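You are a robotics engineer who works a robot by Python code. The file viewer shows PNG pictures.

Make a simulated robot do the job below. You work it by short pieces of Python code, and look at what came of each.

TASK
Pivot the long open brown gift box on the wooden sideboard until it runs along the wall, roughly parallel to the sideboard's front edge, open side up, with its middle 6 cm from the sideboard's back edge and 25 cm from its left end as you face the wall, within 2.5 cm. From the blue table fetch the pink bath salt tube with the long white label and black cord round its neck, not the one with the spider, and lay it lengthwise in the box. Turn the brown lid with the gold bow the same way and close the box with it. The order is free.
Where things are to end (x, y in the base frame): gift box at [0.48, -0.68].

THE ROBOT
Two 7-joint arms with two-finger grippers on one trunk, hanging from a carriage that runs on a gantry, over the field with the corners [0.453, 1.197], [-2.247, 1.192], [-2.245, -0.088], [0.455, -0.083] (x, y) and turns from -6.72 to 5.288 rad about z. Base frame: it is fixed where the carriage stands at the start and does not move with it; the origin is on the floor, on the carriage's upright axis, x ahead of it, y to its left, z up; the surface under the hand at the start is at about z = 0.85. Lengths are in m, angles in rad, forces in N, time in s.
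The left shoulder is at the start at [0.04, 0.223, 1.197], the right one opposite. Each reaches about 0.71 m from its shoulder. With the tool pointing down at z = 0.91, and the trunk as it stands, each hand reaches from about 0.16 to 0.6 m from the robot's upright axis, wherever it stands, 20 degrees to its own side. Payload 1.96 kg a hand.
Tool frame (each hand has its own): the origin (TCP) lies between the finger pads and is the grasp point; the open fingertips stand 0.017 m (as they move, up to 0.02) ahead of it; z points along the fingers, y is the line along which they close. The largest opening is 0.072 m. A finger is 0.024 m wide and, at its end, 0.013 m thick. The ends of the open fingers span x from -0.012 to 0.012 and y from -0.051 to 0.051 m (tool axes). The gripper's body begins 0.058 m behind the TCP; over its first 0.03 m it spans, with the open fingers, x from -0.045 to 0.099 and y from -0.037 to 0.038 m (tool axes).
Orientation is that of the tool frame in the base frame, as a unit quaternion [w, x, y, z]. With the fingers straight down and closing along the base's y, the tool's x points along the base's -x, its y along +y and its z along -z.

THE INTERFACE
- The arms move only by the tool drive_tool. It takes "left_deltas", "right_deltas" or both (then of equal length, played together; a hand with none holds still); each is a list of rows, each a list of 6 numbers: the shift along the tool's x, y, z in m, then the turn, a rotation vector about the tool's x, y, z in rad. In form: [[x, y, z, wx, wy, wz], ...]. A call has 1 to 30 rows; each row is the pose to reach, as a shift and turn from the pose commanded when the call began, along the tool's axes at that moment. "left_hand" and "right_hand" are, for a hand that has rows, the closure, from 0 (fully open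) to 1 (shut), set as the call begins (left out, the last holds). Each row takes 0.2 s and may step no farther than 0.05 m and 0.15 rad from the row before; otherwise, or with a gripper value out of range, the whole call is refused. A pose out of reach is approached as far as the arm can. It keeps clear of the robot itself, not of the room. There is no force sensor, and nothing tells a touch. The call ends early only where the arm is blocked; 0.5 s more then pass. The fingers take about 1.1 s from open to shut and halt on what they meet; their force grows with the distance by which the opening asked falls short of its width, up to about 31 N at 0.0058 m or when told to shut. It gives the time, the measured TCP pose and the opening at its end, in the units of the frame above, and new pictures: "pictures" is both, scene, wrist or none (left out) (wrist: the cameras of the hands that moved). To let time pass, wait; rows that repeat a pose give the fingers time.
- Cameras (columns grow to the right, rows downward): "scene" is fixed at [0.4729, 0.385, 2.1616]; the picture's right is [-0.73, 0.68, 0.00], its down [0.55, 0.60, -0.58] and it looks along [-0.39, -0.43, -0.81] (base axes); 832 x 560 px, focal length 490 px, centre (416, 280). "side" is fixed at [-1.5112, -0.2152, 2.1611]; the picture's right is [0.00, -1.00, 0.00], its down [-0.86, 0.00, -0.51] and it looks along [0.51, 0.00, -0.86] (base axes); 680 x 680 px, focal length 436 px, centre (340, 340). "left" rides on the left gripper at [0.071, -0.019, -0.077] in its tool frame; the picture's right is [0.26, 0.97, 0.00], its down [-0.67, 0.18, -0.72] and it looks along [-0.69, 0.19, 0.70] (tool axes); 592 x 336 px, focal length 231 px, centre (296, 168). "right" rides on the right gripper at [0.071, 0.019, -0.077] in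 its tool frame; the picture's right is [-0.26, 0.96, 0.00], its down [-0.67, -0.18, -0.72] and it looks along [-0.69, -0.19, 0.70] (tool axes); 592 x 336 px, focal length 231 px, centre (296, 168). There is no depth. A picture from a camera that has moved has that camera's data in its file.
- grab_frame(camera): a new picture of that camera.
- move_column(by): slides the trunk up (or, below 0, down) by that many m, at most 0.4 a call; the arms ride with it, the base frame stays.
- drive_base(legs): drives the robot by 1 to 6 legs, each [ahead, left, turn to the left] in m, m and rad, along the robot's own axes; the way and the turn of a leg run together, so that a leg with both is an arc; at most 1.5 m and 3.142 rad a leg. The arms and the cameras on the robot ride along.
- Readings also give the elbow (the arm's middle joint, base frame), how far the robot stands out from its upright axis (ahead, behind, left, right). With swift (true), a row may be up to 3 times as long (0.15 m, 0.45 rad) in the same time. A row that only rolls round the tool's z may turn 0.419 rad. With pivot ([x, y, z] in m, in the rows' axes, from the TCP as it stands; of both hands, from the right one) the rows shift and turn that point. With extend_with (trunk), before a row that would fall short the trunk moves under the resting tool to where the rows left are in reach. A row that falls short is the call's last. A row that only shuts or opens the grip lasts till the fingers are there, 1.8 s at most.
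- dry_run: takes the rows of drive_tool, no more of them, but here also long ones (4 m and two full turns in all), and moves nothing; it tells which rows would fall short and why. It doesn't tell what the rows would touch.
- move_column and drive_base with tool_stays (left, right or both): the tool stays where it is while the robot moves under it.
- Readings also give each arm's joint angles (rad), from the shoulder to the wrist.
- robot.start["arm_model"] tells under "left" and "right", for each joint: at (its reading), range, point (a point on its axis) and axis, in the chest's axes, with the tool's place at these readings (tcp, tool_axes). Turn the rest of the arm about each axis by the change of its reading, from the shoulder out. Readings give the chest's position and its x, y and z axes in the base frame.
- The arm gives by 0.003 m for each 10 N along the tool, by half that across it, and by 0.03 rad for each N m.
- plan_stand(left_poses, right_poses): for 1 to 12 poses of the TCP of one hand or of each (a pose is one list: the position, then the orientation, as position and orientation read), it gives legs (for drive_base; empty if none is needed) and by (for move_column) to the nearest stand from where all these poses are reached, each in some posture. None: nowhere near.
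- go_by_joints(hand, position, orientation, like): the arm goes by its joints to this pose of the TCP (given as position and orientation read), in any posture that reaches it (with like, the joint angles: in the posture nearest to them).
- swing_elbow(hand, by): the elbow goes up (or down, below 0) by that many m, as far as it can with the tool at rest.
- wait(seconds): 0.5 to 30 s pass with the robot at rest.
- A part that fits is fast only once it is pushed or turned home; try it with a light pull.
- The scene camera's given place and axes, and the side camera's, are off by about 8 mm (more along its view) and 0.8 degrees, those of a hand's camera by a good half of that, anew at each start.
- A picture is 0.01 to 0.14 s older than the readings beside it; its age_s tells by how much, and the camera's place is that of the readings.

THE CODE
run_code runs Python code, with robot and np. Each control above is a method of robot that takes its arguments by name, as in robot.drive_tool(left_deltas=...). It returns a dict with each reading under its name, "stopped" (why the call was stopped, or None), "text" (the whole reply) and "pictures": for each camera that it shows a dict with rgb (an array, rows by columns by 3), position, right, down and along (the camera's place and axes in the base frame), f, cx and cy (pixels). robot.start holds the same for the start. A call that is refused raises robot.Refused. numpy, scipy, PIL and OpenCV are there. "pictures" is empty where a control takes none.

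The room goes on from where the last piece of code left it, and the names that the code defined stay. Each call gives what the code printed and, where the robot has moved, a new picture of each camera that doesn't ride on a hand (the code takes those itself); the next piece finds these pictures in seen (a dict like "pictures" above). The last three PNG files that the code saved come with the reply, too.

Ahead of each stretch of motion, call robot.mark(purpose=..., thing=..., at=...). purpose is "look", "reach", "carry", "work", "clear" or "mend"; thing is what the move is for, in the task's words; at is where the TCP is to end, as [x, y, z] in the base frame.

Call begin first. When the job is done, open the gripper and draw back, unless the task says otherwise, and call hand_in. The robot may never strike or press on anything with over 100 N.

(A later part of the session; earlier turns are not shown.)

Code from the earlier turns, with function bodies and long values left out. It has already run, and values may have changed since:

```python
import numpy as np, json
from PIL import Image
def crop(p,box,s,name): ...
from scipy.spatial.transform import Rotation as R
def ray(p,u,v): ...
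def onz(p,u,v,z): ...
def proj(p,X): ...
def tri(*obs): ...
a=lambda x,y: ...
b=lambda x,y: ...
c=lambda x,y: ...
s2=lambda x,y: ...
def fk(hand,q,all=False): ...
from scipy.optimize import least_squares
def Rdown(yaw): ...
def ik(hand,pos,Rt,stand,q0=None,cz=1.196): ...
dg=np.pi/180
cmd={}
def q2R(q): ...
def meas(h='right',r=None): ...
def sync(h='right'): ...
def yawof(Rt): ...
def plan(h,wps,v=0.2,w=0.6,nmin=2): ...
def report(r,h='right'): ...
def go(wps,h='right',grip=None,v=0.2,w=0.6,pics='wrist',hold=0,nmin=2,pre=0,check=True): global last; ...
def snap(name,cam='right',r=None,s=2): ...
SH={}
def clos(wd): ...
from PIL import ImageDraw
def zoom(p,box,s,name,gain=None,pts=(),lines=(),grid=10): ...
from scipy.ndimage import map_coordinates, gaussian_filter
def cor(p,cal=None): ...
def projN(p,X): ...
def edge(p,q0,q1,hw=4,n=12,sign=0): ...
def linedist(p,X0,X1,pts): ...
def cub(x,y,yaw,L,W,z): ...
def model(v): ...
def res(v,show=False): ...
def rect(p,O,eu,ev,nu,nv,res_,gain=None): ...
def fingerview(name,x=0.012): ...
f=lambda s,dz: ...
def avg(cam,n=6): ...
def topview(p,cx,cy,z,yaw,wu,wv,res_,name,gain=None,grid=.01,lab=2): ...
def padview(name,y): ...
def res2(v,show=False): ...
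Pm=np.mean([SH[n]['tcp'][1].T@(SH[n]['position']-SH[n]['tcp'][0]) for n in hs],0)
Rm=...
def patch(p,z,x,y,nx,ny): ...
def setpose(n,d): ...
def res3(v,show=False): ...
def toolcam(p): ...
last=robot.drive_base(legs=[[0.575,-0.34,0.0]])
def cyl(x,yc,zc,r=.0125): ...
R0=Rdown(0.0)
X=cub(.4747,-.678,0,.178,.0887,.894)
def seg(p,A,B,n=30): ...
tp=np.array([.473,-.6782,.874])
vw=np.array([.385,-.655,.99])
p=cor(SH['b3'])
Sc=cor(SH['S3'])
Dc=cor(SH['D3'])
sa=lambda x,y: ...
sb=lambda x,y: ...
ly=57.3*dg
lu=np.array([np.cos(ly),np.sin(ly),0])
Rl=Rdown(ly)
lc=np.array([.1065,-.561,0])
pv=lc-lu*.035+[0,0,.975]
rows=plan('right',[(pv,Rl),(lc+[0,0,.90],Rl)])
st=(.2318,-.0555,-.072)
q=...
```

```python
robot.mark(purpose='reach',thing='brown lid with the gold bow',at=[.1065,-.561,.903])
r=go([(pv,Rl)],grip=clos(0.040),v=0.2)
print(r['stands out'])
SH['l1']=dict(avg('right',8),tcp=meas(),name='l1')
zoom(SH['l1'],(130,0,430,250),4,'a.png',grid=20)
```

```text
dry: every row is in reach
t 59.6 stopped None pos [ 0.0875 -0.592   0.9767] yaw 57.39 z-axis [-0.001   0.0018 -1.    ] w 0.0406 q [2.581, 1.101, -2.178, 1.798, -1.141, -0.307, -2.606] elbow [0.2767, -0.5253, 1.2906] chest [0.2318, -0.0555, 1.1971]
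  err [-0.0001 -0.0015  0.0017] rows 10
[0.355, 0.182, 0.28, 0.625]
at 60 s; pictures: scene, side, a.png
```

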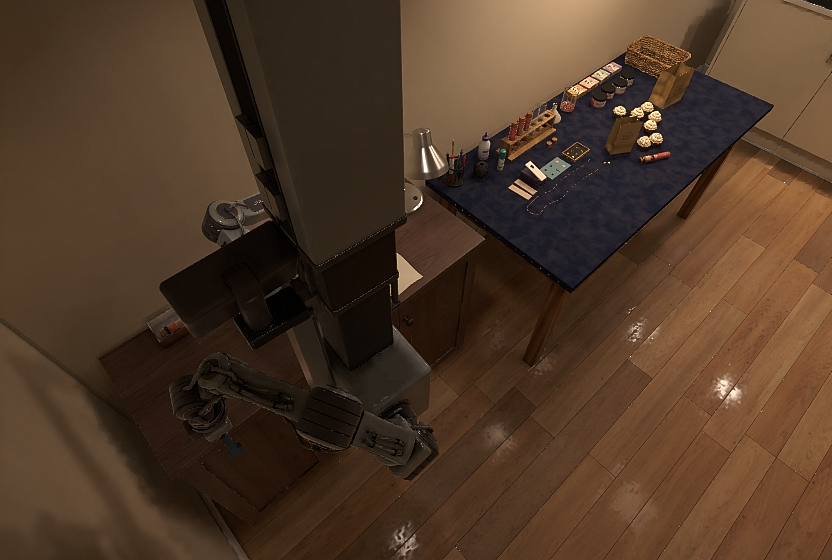

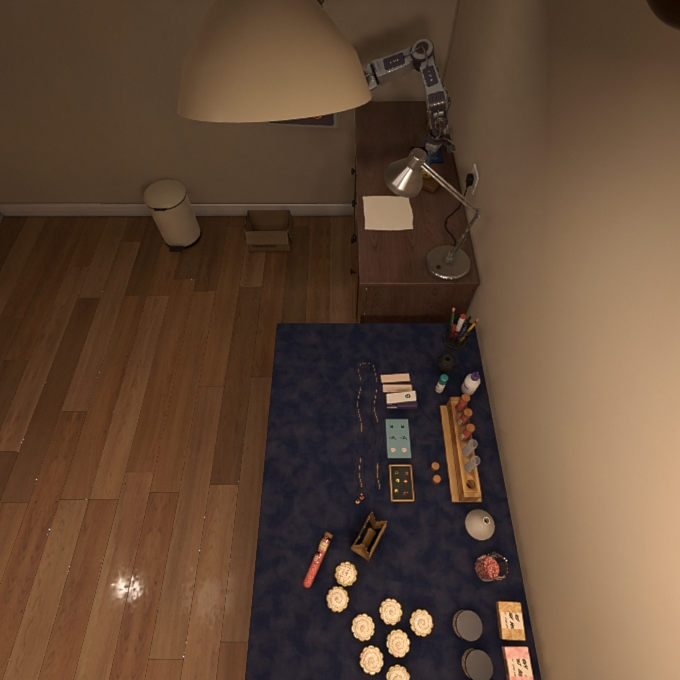

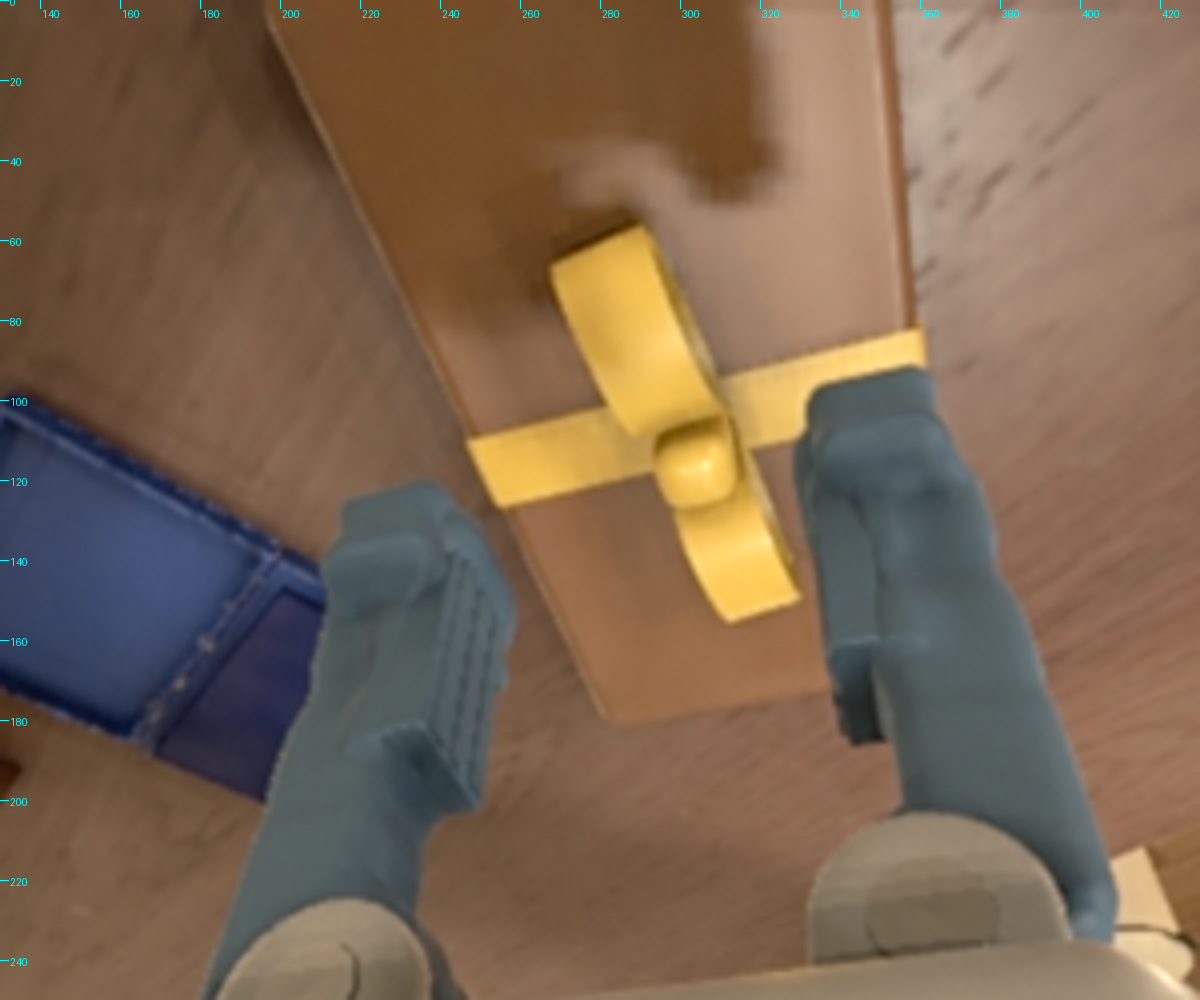

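```python
p=cor(SH['l1']);la=lambda x,y:(130+x/4,y/4)
for n,q1,q2 in [('ribL1',(467,441),(226,520)),('ribL2',(499,508),(230,582)),('ribR1',(921,327),(632,465)),('C',(612,724),(246,862)),
   ('bowN1',(551,267),(350,355)),('bowN2',(643,226),(428,342)),('bowF1',(730,623),(415,640)),('bowF2',(801,598),(495,622)),('knot',(696,465),(412,470))]:
    print(n,tri((p,*la(*q1)),(Sc,*sa(*q2))))
topview(p,.1065,-.561,.881,ly,.22,.13,.0002,'a.png')
topview(p,.1065,-.561,.896,ly,.12,.08,.0001,'b.png',lab=1)
```

```text
ribL1 (array([ 0.1433, -0.5971,  0.8805]), [0.0008, 0.0008])
ribL2 (array([ 0.1535, -0.581 ,  0.88  ]), [0.0004, 0.0004])
ribR1 (array([ 0.0585, -0.5433,  0.8806]), [0.0004, 0.0004])
C (array([ 0.1972, -0.5095,  0.878 ]), [0.0003, 0.0003])
bowN1 (array([ 0.0946, -0.609 ,  0.8948]), [0.0007, 0.0007])
bowN2 (array([ 0.0779, -0.6008,  0.8936]), [0.0003, 0.0003])
bowF1 (array([ 0.1335, -0.5245,  0.8951]), [0.0003, 0.0003])
bowF2 (array([ 0.1163, -0.5168,  0.8942]), [0.0004, 0.0004])
knot (array([ 0.105 , -0.5642,  0.8999]), [0.001, 0.001])
at 60 s; pictures: a.png, b.png
```

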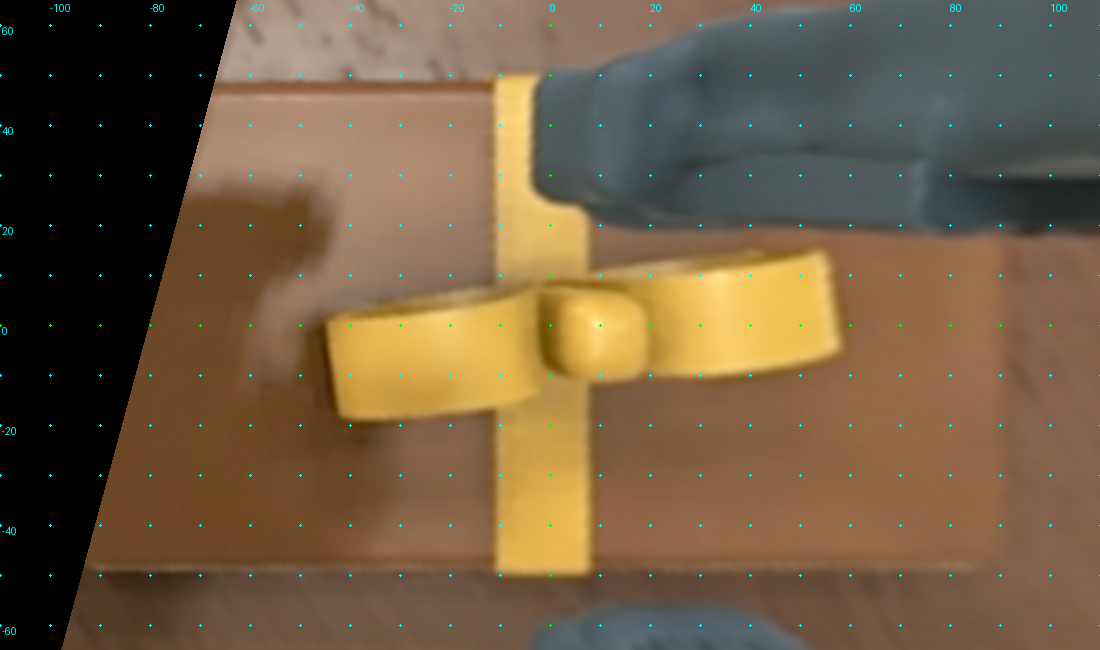

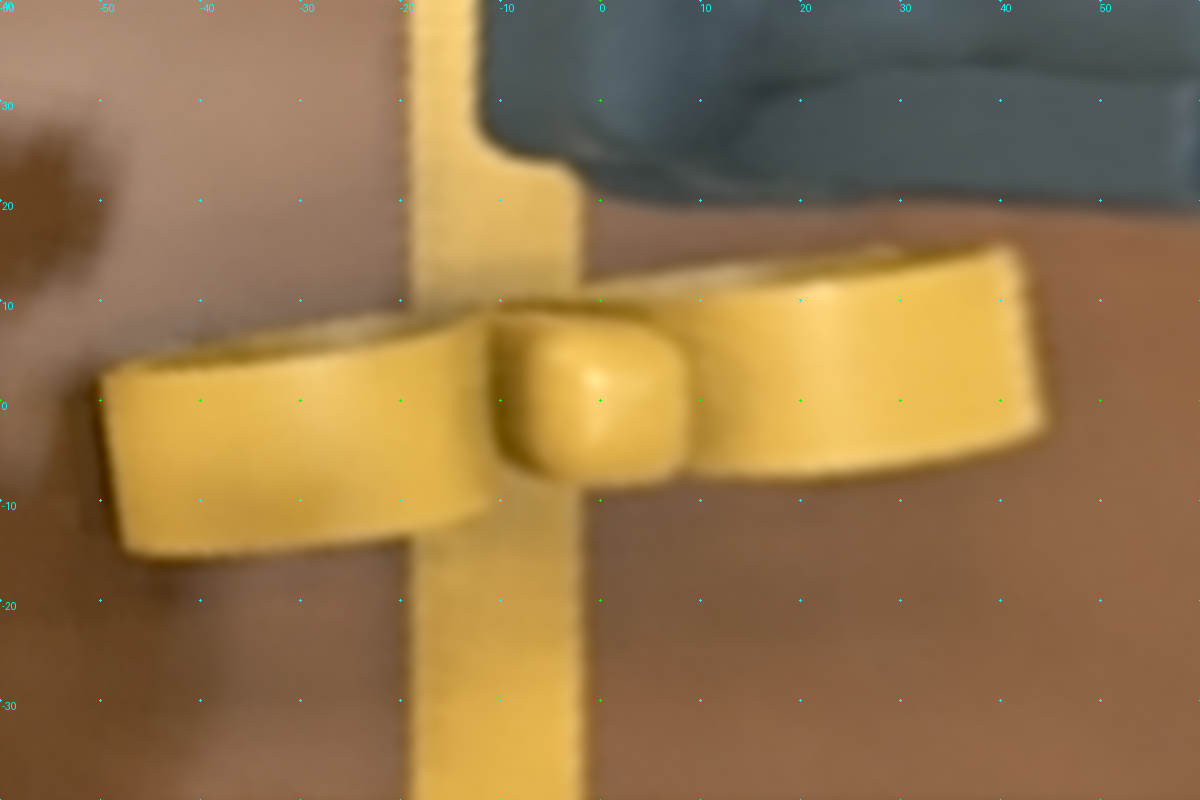

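```python
Rb_=Rdown(65.2*dg)
off=np.array([0,-.001,.001])
lg=np.array([.1054,-.5627,.9022])
r=go([(lg-off-lu*.004+[0,0,.03],Rb_),(lg-off,Rb_)],v=0.1)
SH['l2']=dict(avg('right',8),tcp=meas(),name='l2')
zoom(SH['l2'],(0,0,592,336),2,'a.png',grid=50)
topview(cor(SH['l2']),.1054,-.5627,.8803,ly,.22,.13,.0002,'b.png')
```

```text
dry: every row is in reach
t 61.3 stopped None pos [ 0.1056 -0.5618  0.9014] yaw 65.25 z-axis [ 0.0011 -0.0017 -1.    ] w 0.0406 q [2.512, 1.183, -1.895, 1.915, -0.93, -0.11, -2.833] elbow [0.2727, -0.534, 1.2605] chest [0.2318, -0.0554, 1.1971]
  err [ 0.0002 -0.0001  0.0002] rows 6
at 61 s; pictures: scene, side, a.png, b.png
```

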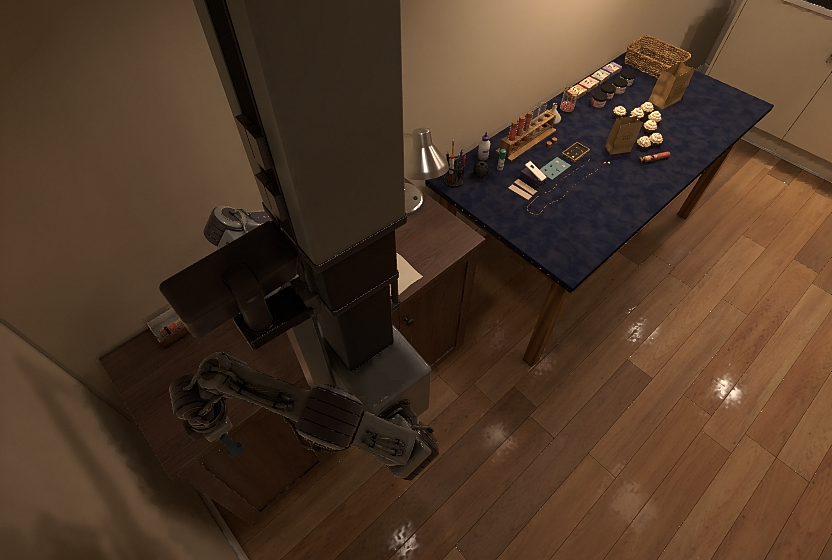

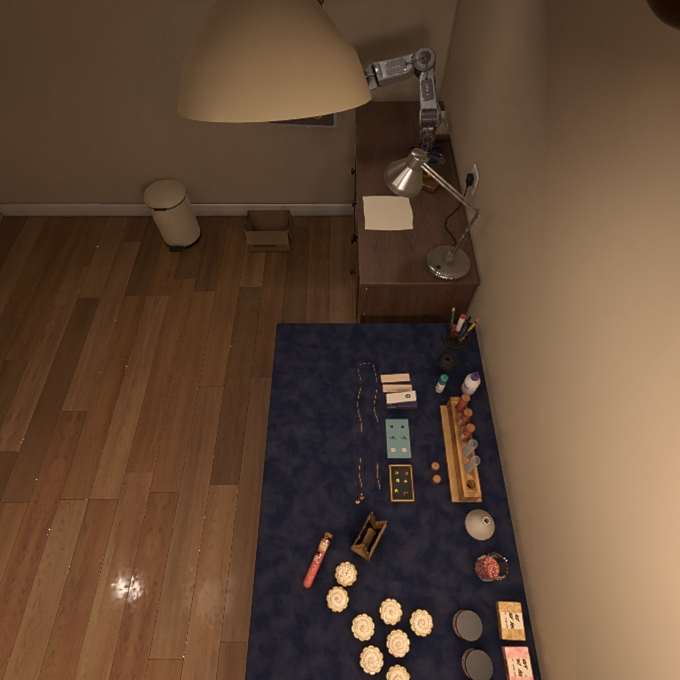

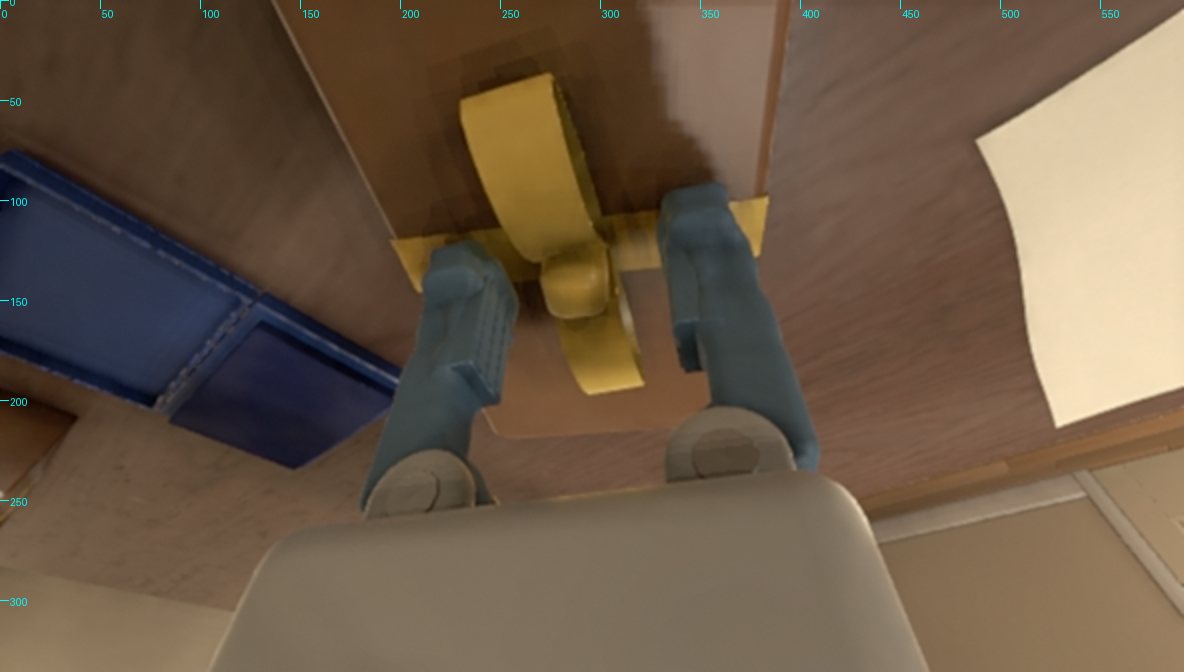

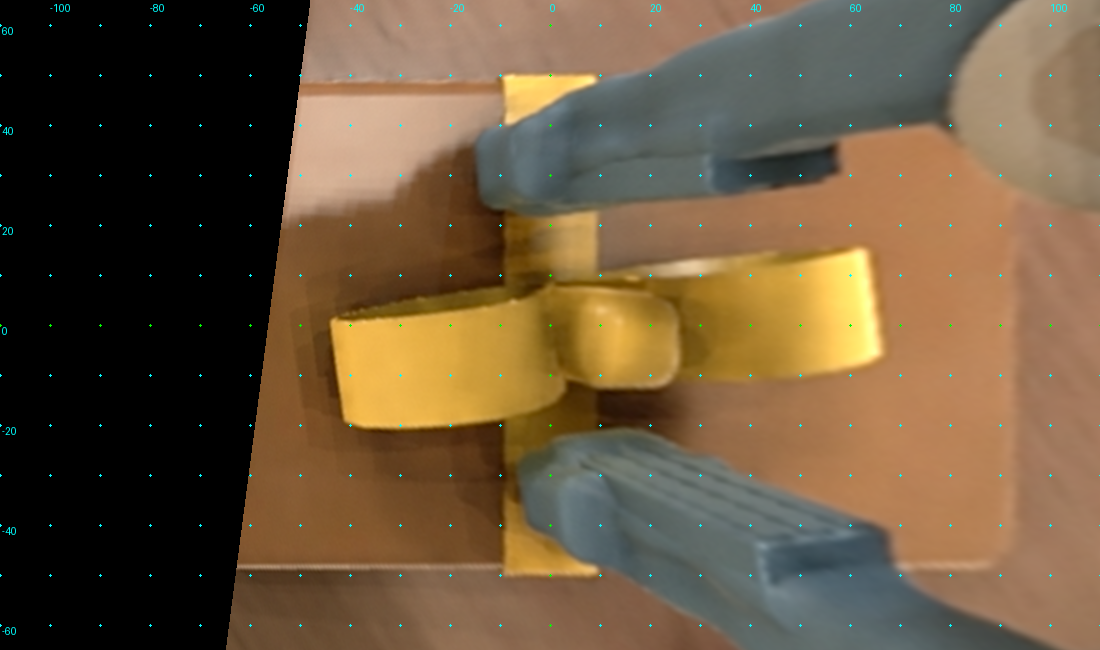

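```python
r=robot.drive_tool(right_deltas=[[0]*6],right_hand=clos(0.008));last=r;report(r)
SH['l3']=dict(avg('right',8),tcp=meas(),name='l3')
zoom(SH['l3'],(0,0,592,336),2,'a.png',grid=50)
topview(cor(SH['l3']),.1054,-.5627,.8803,ly,.22,.13,.0002,'b.png')
```

```text
t 62.2 stopped None pos [ 0.1056 -0.5618  0.9013] yaw 65.25 z-axis [ 0.0011 -0.0017 -1.    ] w 0.0157 q [2.512, 1.183, -1.894, 1.915, -0.929, -0.11, -2.833] elbow [0.2727, -0.534, 1.2605] chest [0.2317, -0.0555, 1.1971]
at 62 s; pictures: scene, side, a.png, b.png
```

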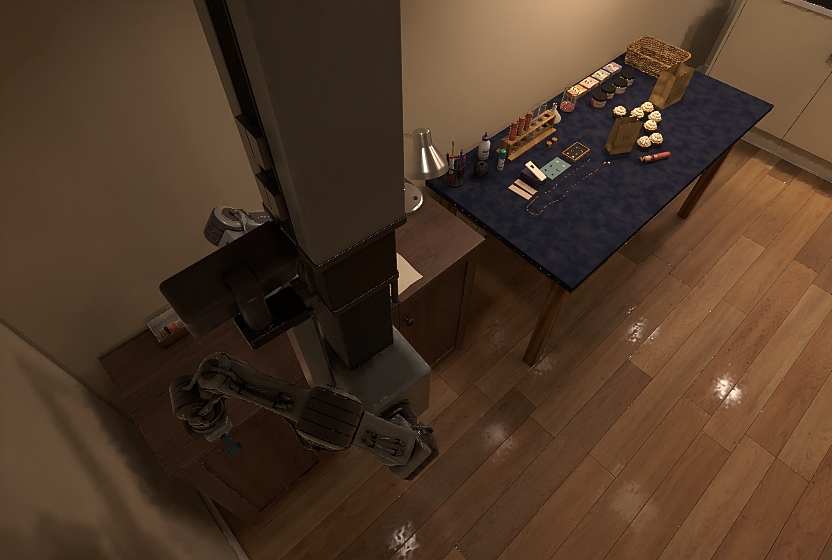

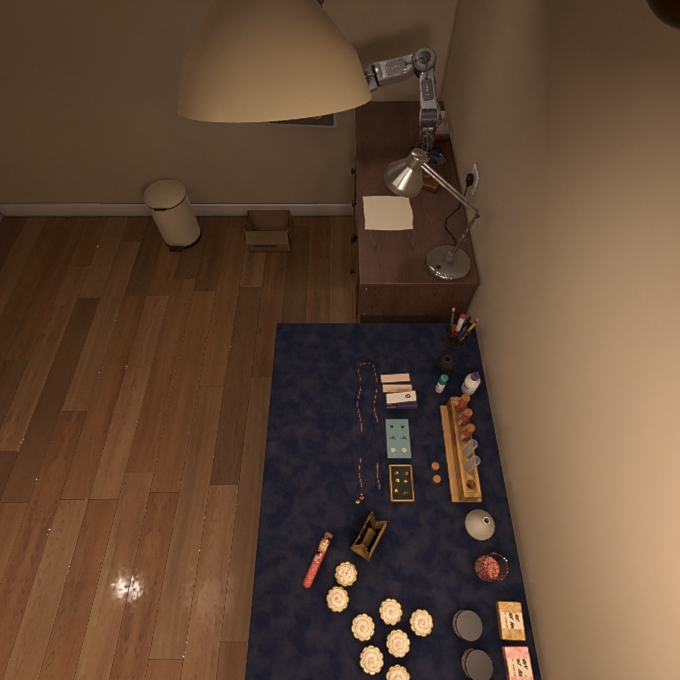

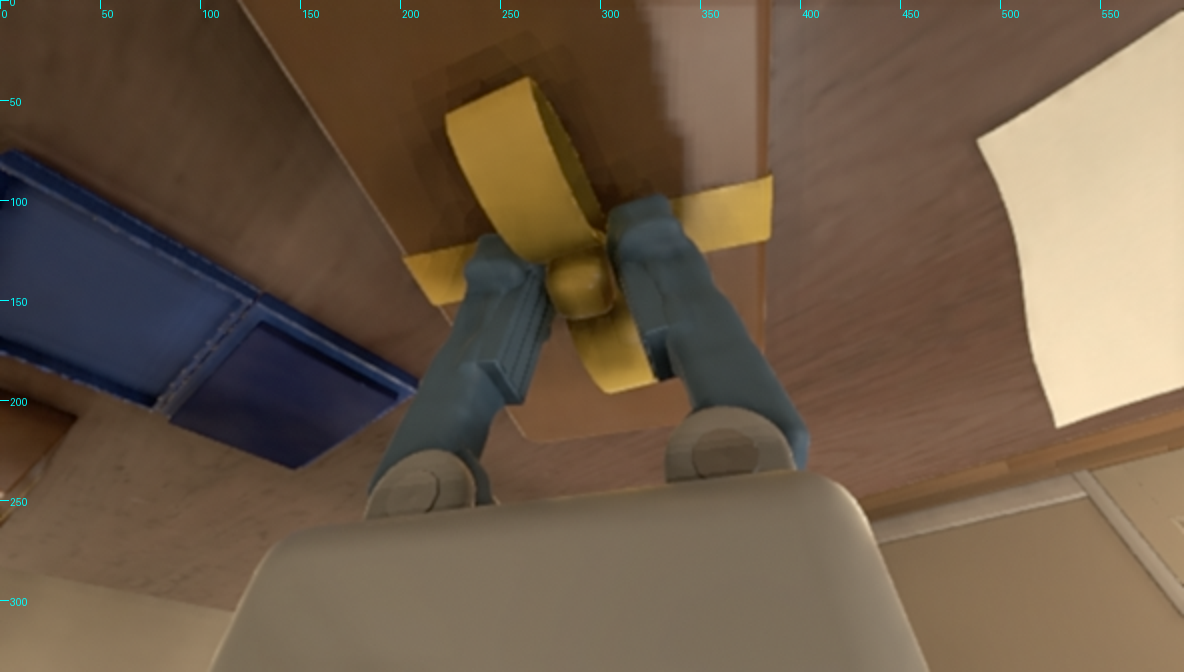

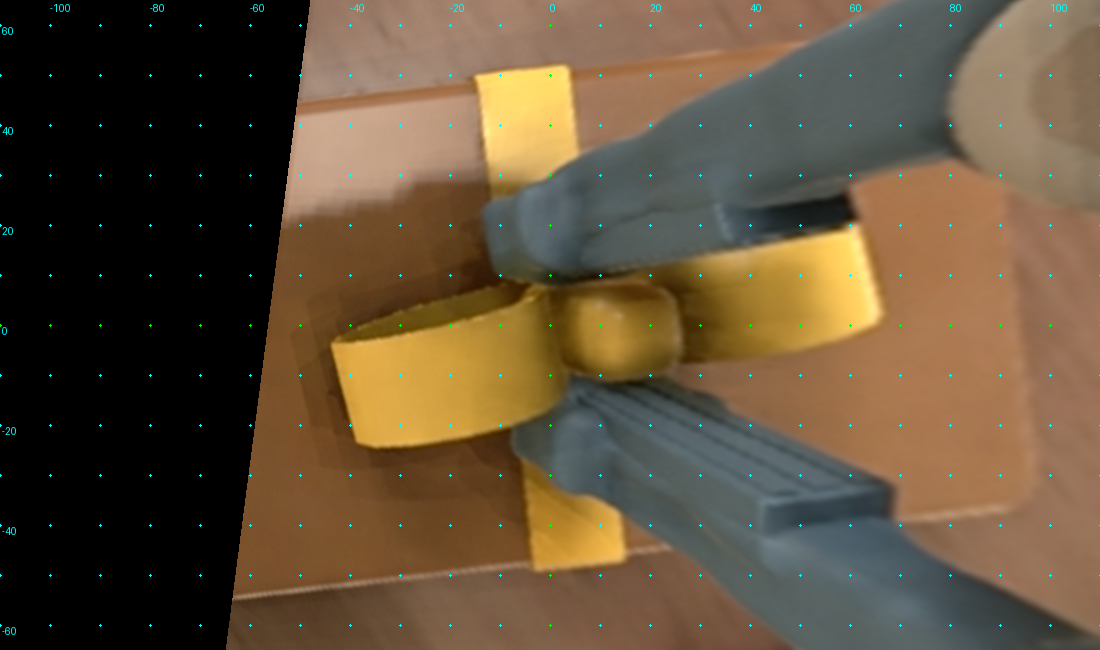

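```python
robot.mark(purpose='carry',thing='brown lid with the gold bow',at=[.4745,-.6785,.918])
c0=cmd['right'][0].copy();hv=np.array([.385,-.625,.97])
r=go([(c0+[.003,0,.035],Rb_),([.2,-.58,.97],Rdown(45*dg)),(hv,Rdown(1.0*dg))],v=0.16,w=0.6)
SH['l4']=dict(avg('right',10),tcp=meas(),name='l4')
zoom(SH['l4'],(0,0,592,336),2,'a.png',grid=50)
```

```text
dry: every row is in reach
t 65.6 stopped None pos [ 0.3868 -0.6251  0.9731] yaw 1.26 z-axis [-0.002 -0.002 -1.   ] w 0.0157 q [2.419, 0.543, -1.157, 1.798, -0.539, -0.506, -0.986] elbow [0.3914, -0.4484, 1.3469] chest [0.2318, -0.0564, 1.1963]
  err [ 0.0018 -0.0001  0.0031] rows 14
at 66 s; pictures: scene, side, a.png
```

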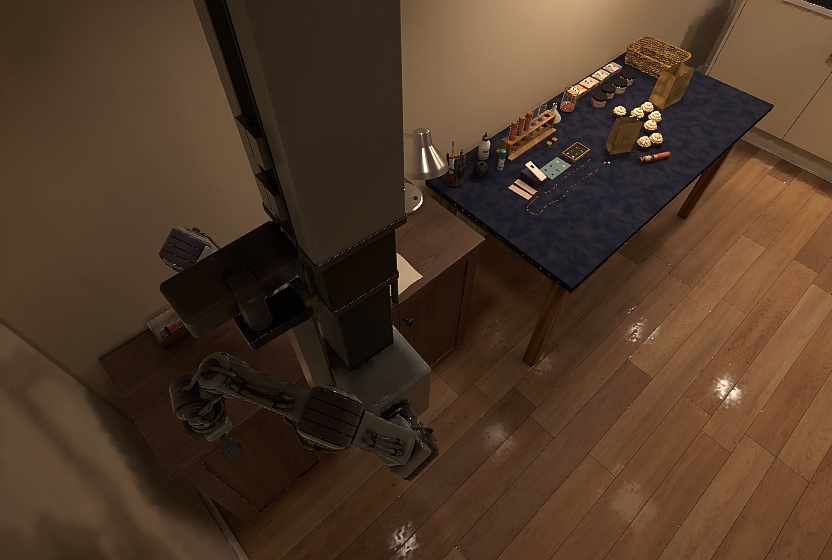

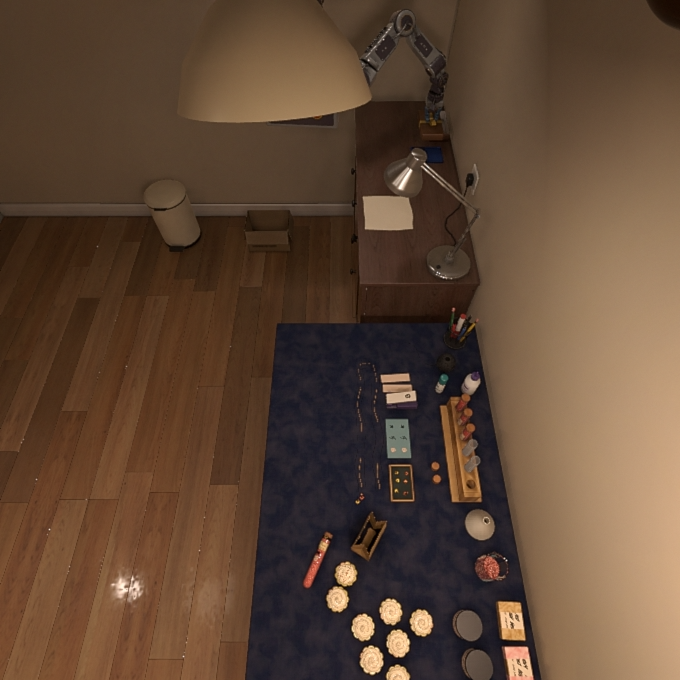

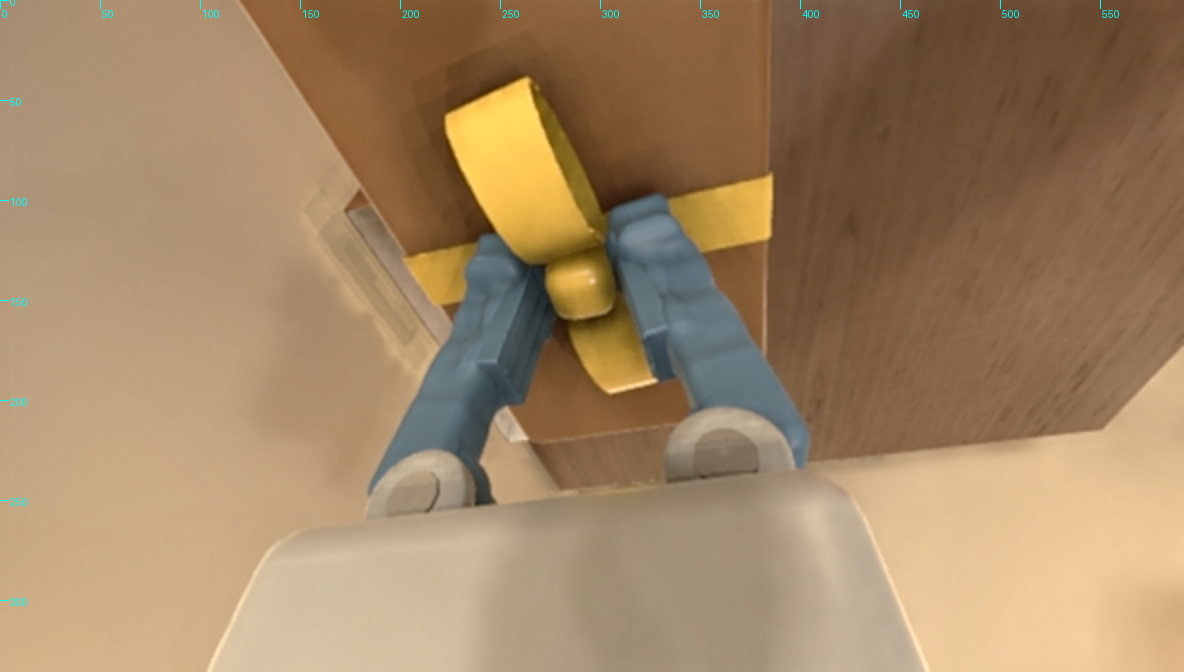

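```python
zoom(SH['l4'],(160,80,280,235),7,'a.png')
zoom(SH['b3'],(200,35,335,210),6,'b.png')
pt=toolcam(SH['l4'])
# lid top in the tool frame (drawn as seen from above: u=-x, v=y)
def lidview(n,z=.021):
    pt=toolcam(SH[n]);res_=.00015;nu,nv=1100,800
    im=Image.fromarray(rect(pt,[.06,.06,z],[-1,0,0],[0,-1,0],nu,nv,res_));d=ImageDraw.Draw(im)
    for i in range(-5,11):
        for j in range(-5,6):
            x=(i*.01+.06)/res_;y=(.06-j*.01)/res_;d.ellipse([x-1,y-1,x+1,y+1],fill='lime' if i==0 or j==0 else 'cyan')
    return im
lidview('l4').save('c.png')
```

```text
at 66 s; pictures: a.png, b.png, c.png
```

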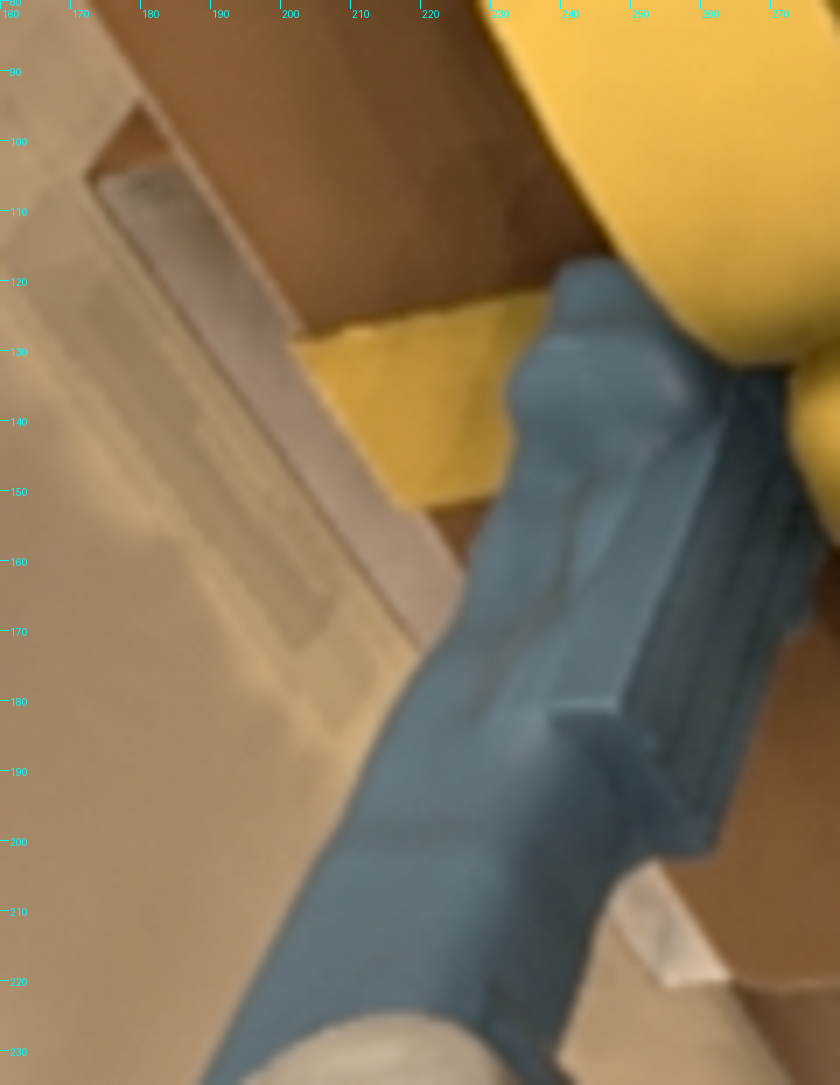

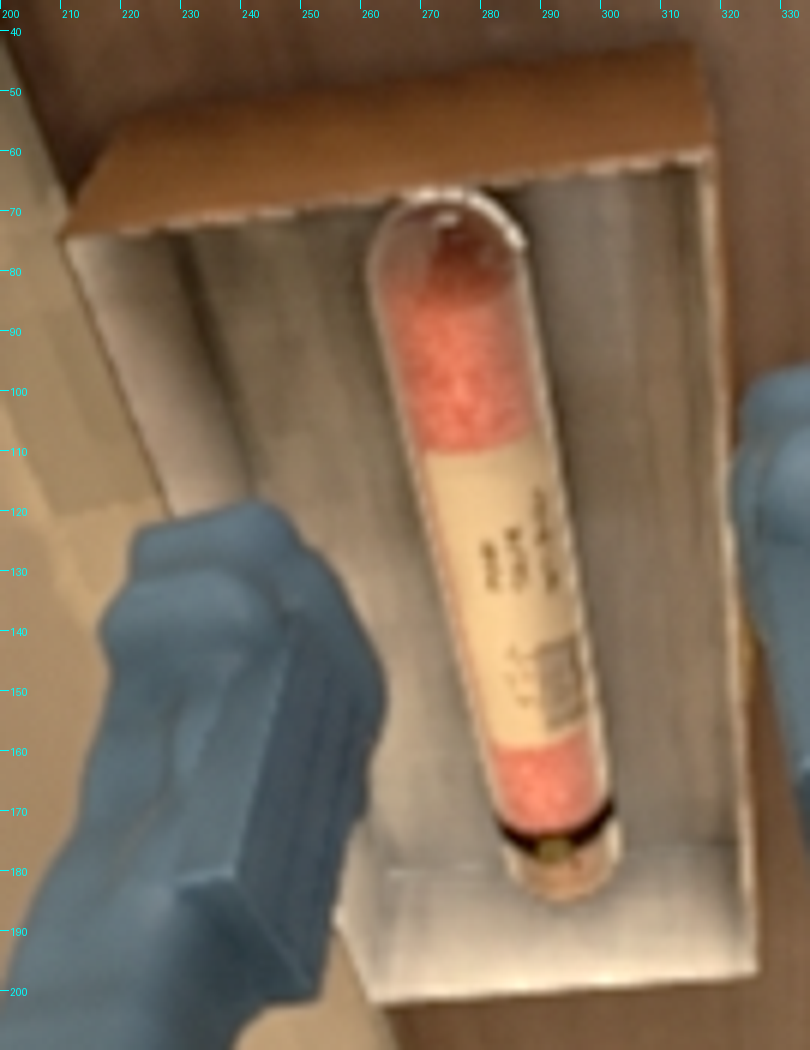

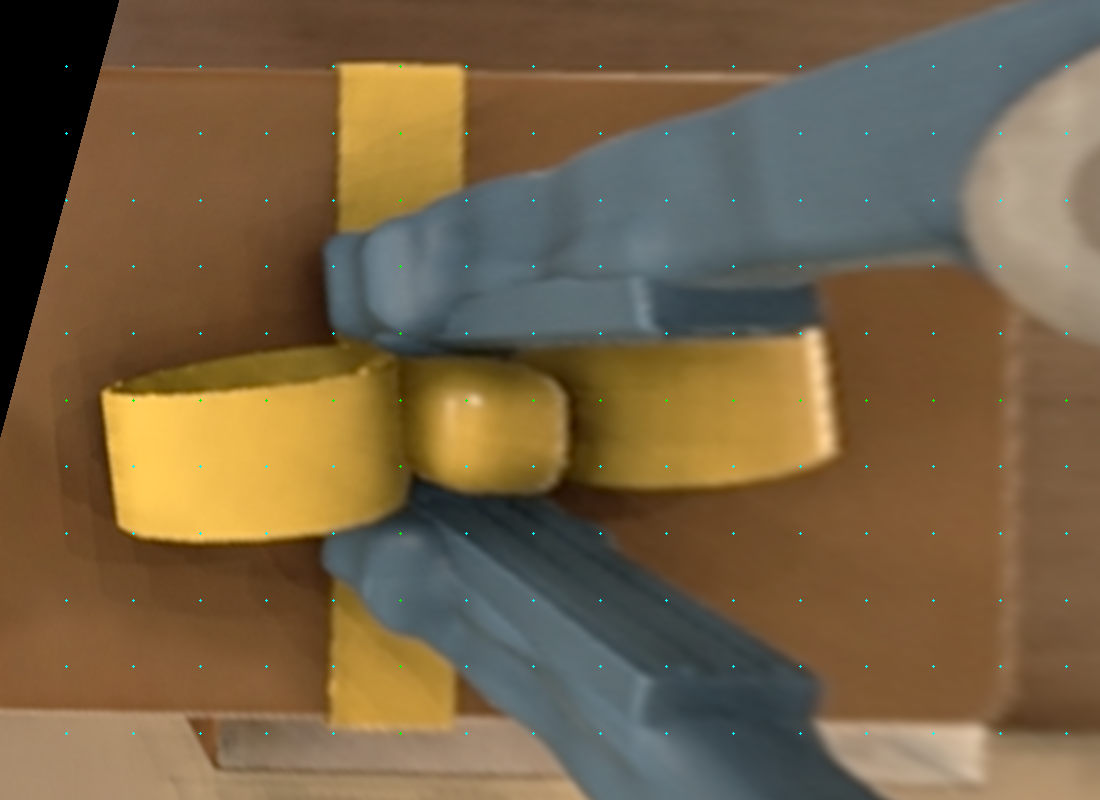

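```python
BP={'l4':[('B',172.1,105.4),('C',255,221.1)],'b3':[('A',319.3,59.5),('B',210,74.3),('C',261.7,202.5),('D',326.5,197.3)],
    'b0':[('A',190.6,42.3),('B',104.4,80.5),('D',279.5,185.5)]}
def camfromtcp(n):
    T,Rt=SH[n]['tcp'];M=Rt@Rm
    return cor(dict(SH[n],position=T+Rt@Pm,right=M[:,0],down=M[:,1],along=M[:,2]))
for n in BP:
    for lab,p in(('pic',cor(SH[n])),('tcp',camfromtcp(n))):
        print(n,lab,{k:onz(p,u,v,.894)[:2].round(4).tolist() for k,u,v in BP[n]})
ims=[]
for n in('b1','b2'):
    ims.append(topview(cor(SH[n]),.4745,-.6785,.894,0,.2,.11,.00016,None))
ims[0].save('a.png');ims[1].save('b.png')
topview(cor(SH['b3']),.4745,-.6785,.894,0,.2,.11,.00016,'c.png')
```

```text
l4 pic {'B': [0.384, -0.7239], 'C': [0.5622, -0.7235]}
l4 tcp {'B': [0.3852, -0.7237], 'C': [0.5636, -0.7227]}
b3 pic {'A': [0.383, -0.6346], 'B': [0.3834, -0.7233], 'C': [0.5626, -0.7231], 'D': [0.5618, -0.6349]}
b3 tcp {'A': [0.3841, -0.6353], 'B': [0.3847, -0.7242], 'C': [0.5644, -0.7237], 'D': [0.5634, -0.6352]}
b0 pic {'A': [0.3848, -0.6326], 'B': [0.3851, -0.7215], 'D': [0.5653, -0.6343]}
b0 tcp {'A': [0.3851, -0.6335], 'B': [0.3852, -0.7216], 'D': [0.5642, -0.6355]}
at 66 s; pictures: a.png, b.png, c.png
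```

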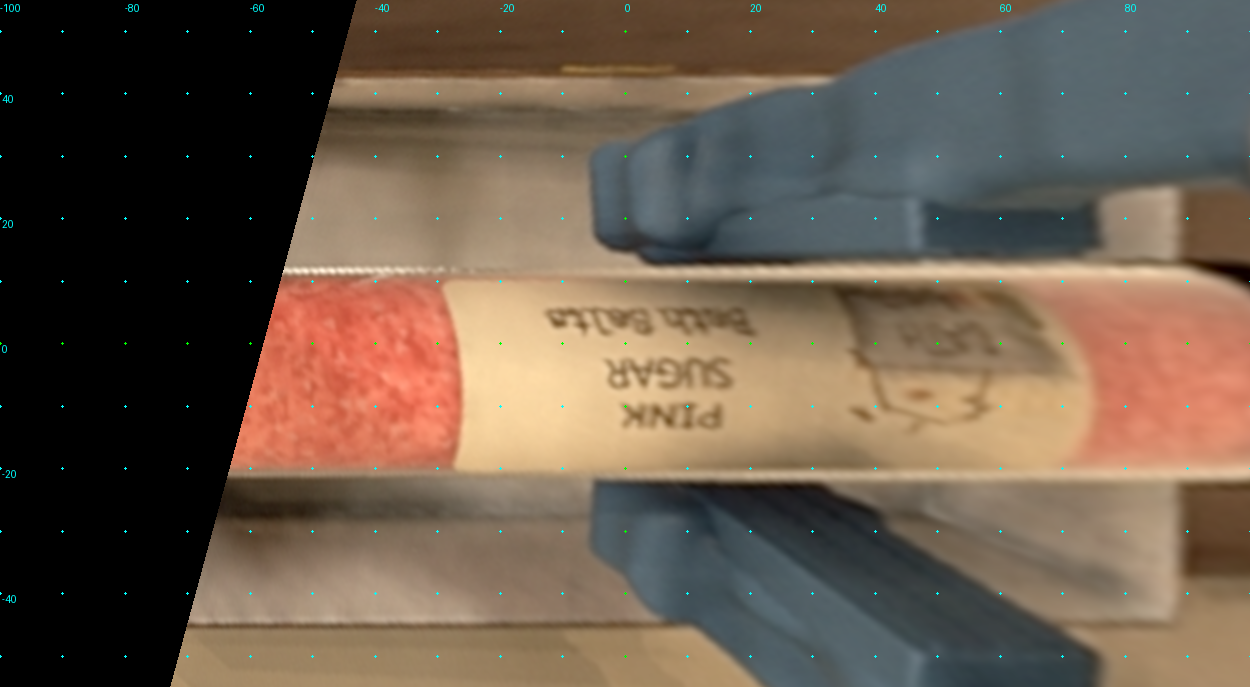

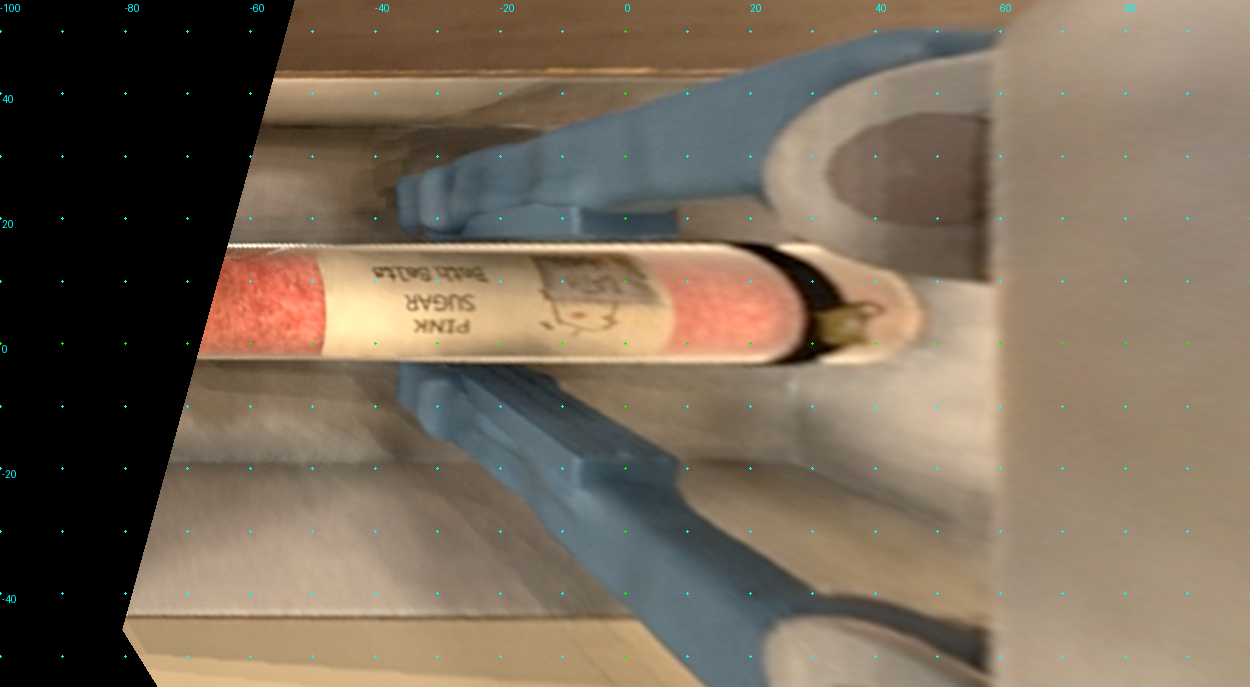

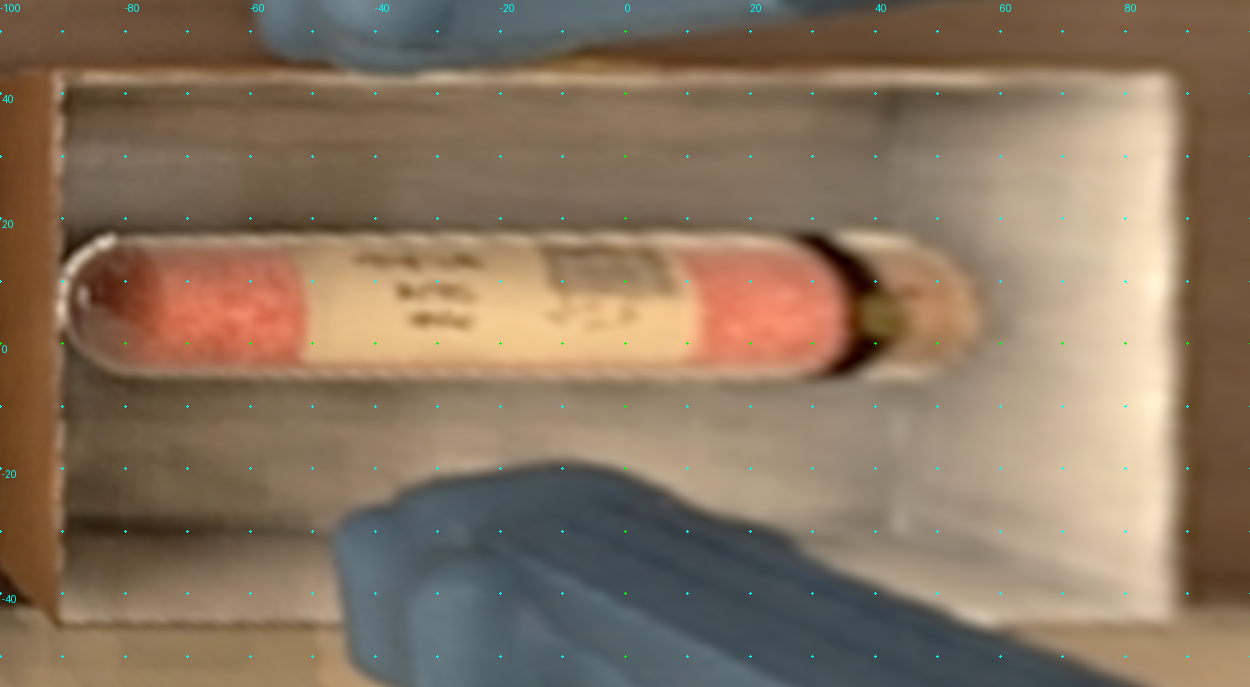

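```python
def edgepts(n,A,B,hw=2.2,k=8,sign=0):
    p=cor(SH[n]);q=projN(p,np.array([A,B]));return edge(SH[n],q[0],q[1],hw=hw,n=k,sign=sign)
def W3(u,v): return np.array([.4745+u/1000,-.6785+v/1000,.894])
def ridge(n,A,B,k=8,hw=2.5):
    # darkest line (the rim's brown top face) along a segment
    p=cor(SH[n]);q0,q1=projN(p,np.array([A,B]));G=np.asarray(SH[n]['rgb']).astype(float)[...,2]
    t=(q1-q0)/np.linalg.norm(q1-q0);nn=np.array([-t[1],t[0]]);ss=np.arange(-hw,hw+.01,.1);L=np.linalg.norm(q1-q0)/k/2;out=[]
    for u in (np.arange(k)+.5)/k:
        c0=q0+(q1-q0)*u
        pr=np.mean([map_coordinates(G,[c0[1]+j*t[1]+ss*nn[1]-.5,c0[0]+j*t[0]+ss*nn[0]-.5],order=3,mode='nearest') for j in np.linspace(-L,L,9)],0)
        out.append(c0+ss[np.argmin(pr)]*nn)
    return np.array(out)
# offsets (mm) of each found line from the outer rim edge, inward
EL=[('b1','BC',.6,ridge('b1',W3(-65,-45),W3(5,-45))),('b2','BC',.6,ridge('b2',W3(-72,-44),W3(-3,-44))),('b3','BC',.6,ridge('b3',W3(-86,-45),W3(-50,-45))),('l4','BC',.6,ridge('l4',W3(-84,-45),W3(-20,-45))),
    ('b1','AD',1.3,edgepts('b1',W3(-42,42.6),W3(28,42.6))),('b2','AD',1.3,edgepts('b2',W3(-52,42.4),W3(10,42.4))),
    ('b1','CD',0,edgepts('b1',W3(88.7,15),W3(88.7,23),k=3)),('b1','CD',0,edgepts('b1',W3(88.7,-35),W3(88.7,-24),k=3)),('b3','CD',0,edgepts('b3',W3(88.3,-38),W3(88.3,38)))]
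CM={'b1':(np.array([.473,-.6765,.925]),R0),'b2':(tp,R0),'b3':(vw,Rdown(8*dg)),'l4':(hv,Rdown(1*dg))}
def tcp_from_pic(n):
    p=SH[n];M=np.array([p['right'],p['down'],p['along']]).T;Rt=R.from_matrix(M@Rm.T).as_matrix();return np.array(p['position'])-Rt@Pm,Rt
def blend(n):
    T1,R1=SH[n]['tcp'];T2,R2=tcp_from_pic(n)
    return (T1+T2)/2,R.from_matrix([R1,R2]).mean().as_matrix()
ns=['b0','b1','b2','b3','l4']
for n in ns:
    T1,R1=SH[n]['tcp'];T2,R2=tcp_from_pic(n)
    if n in CM: print(n,'read-cmd',(T1-CM[n][0])*1e3,R.from_matrix(R1@CM[n][1].T).as_rotvec()*1e3,'pic-cmd',(T2-CM[n][0])*1e3,R.from_matrix(R2@CM[n][1].T).as_rotvec()*1e3)
def campose(n,d):
    T,Rt=blend(n);Rt=R.from_rotvec(d[3:]).as_matrix()@Rt;M=Rt@Rm
    return cor(dict(SH[n],position=T+d[:3]+Rt@Pm,right=M[:,0],down=M[:,1],along=M[:,2]))
def res4(v,show=False):
    x,y,yw,L,W,z=v[:6];X=cub(x,y,yw,L,W,z);o=[]
    C={n:campose(n,v[6+6*i:12+6*i]) for i,n in enumerate(ns)}
    for n in BP:
        for k,u,w in BP[n]:
            e=projN(C[n],X[k])[0]-[u,w];o+=list(e/.5)
            if show: print(n,k,e.round(1))
    for n,ab,ins,pts in EL:
        Xi=cub(x,y,yw,L-2*ins/1e3,W-2*ins/1e3,z);e=linedist(C[n],Xi[ab[0]],Xi[ab[1]],pts);o+=list(e/.7)
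        if show: print(n,ab,e.round(1))
    o+=list((v[6:].reshape(-1,6)/[.0006,.0006,.0006,.002,.002,.002]).ravel())
    return np.array(o)
s4=least_squares(res4,np.r_[.4745,-.679,0,.18,.09,.893,np.zeros(30)],x_scale=.001);res4(s4.x,True)
print(s4.x[:6],s4.x[2]/dg,np.sqrt(np.diag(np.linalg.inv(s4.jac.T@s4.jac)))[:6]);print(s4.x[6:].reshape(-1,6)*1e3)
```

```text
b1 read-cmd [-0.1  1.   1.3] [-2. -4.  0.] pic-cmd [0.4273 0.0318 1.7041] [-0.6807 -2.6075  0.586 ]
b2 read-cmd [-0.6 -0.8  0.4] [-2. -4.  0.] pic-cmd [-0.4354 -0.2095  0.3488] [-3.6404 -3.809  -2.318 ]
b3 read-cmd [ 0.9 -1.4  5. ] [-1.7153 -4.1279  0.4249] pic-cmd [-0.1075 -0.7002  4.6024] [-1.8319 -3.8121 -1.2961]
l4 read-cmd [ 1.8 -0.1  3.1] [-2.0173  1.9824  4.5458] pic-cmd [ 0.9123 -0.5286  2.6862] [-2.1299  0.7686  1.9077]
l4 B [-0.5  0.2]
l4 C [-0.4  0.4]
b3 A [0.  0.5]
b3 B [-0.9  0.2]
b3 C [-0.6 -0.1]
b3 D [0.4 0.1]
b0 A [-0.1  0.2]
b0 B [-0.7  0.2]
b0 D [ 0.8 -0.7]
b1 BC [-0.   0.   0.1  0.2  0.2  0.2  0.  -0. ]
b2 BC [-0.2 -0.1  0.1  0.   0.1  0.2  0.1 -0.1]
b3 BC [0.2 0.2 0.3 0.2 0.4 0.5 0.4 0.4]
l4 BC [-0.   0.2  0.3  0.3  0.3  0.4  0.5  0.4]
b1 AD [ 0.  -0.1 -0.1 -0.1 -0.1  0.  -0.2 -0.3]
b2 AD [ 0.2  0.1  0.   0.  -0.1 -0.1 -0.1 -0. ]
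b1 CD [-0.1 -0.1 -0.1]
b1 CD [-0.1 -0.2 -0.2]
b3 CD [-0.1  0.1 -0.   0.1  0.   0.1  0.   0.1]
[ 0.4748 -0.6795  0.0015  0.18    0.0901  0.8928] 0.08568927028572504 [0.0008 0.0004 0.0019 0.0009 0.0006 0.0008]
[[-0.4882 -0.2651  0.4063 -1.4967  2.0996  1.1136]
 [ 0.3808 -0.3413 -0.2056  0.0324 -0.8827 -0.2918]
 [-0.0001  0.0899  0.1316 -0.035   0.3097 -0.1844]
 [ 0.3172  0.2344 -0.0843  0.6594  0.0937 -0.5655]
 [-0.2096  0.2822 -0.248   0.5171 -0.0306 -0.3589]]
at 66 s; pictures: none, as the robot has not moved
```

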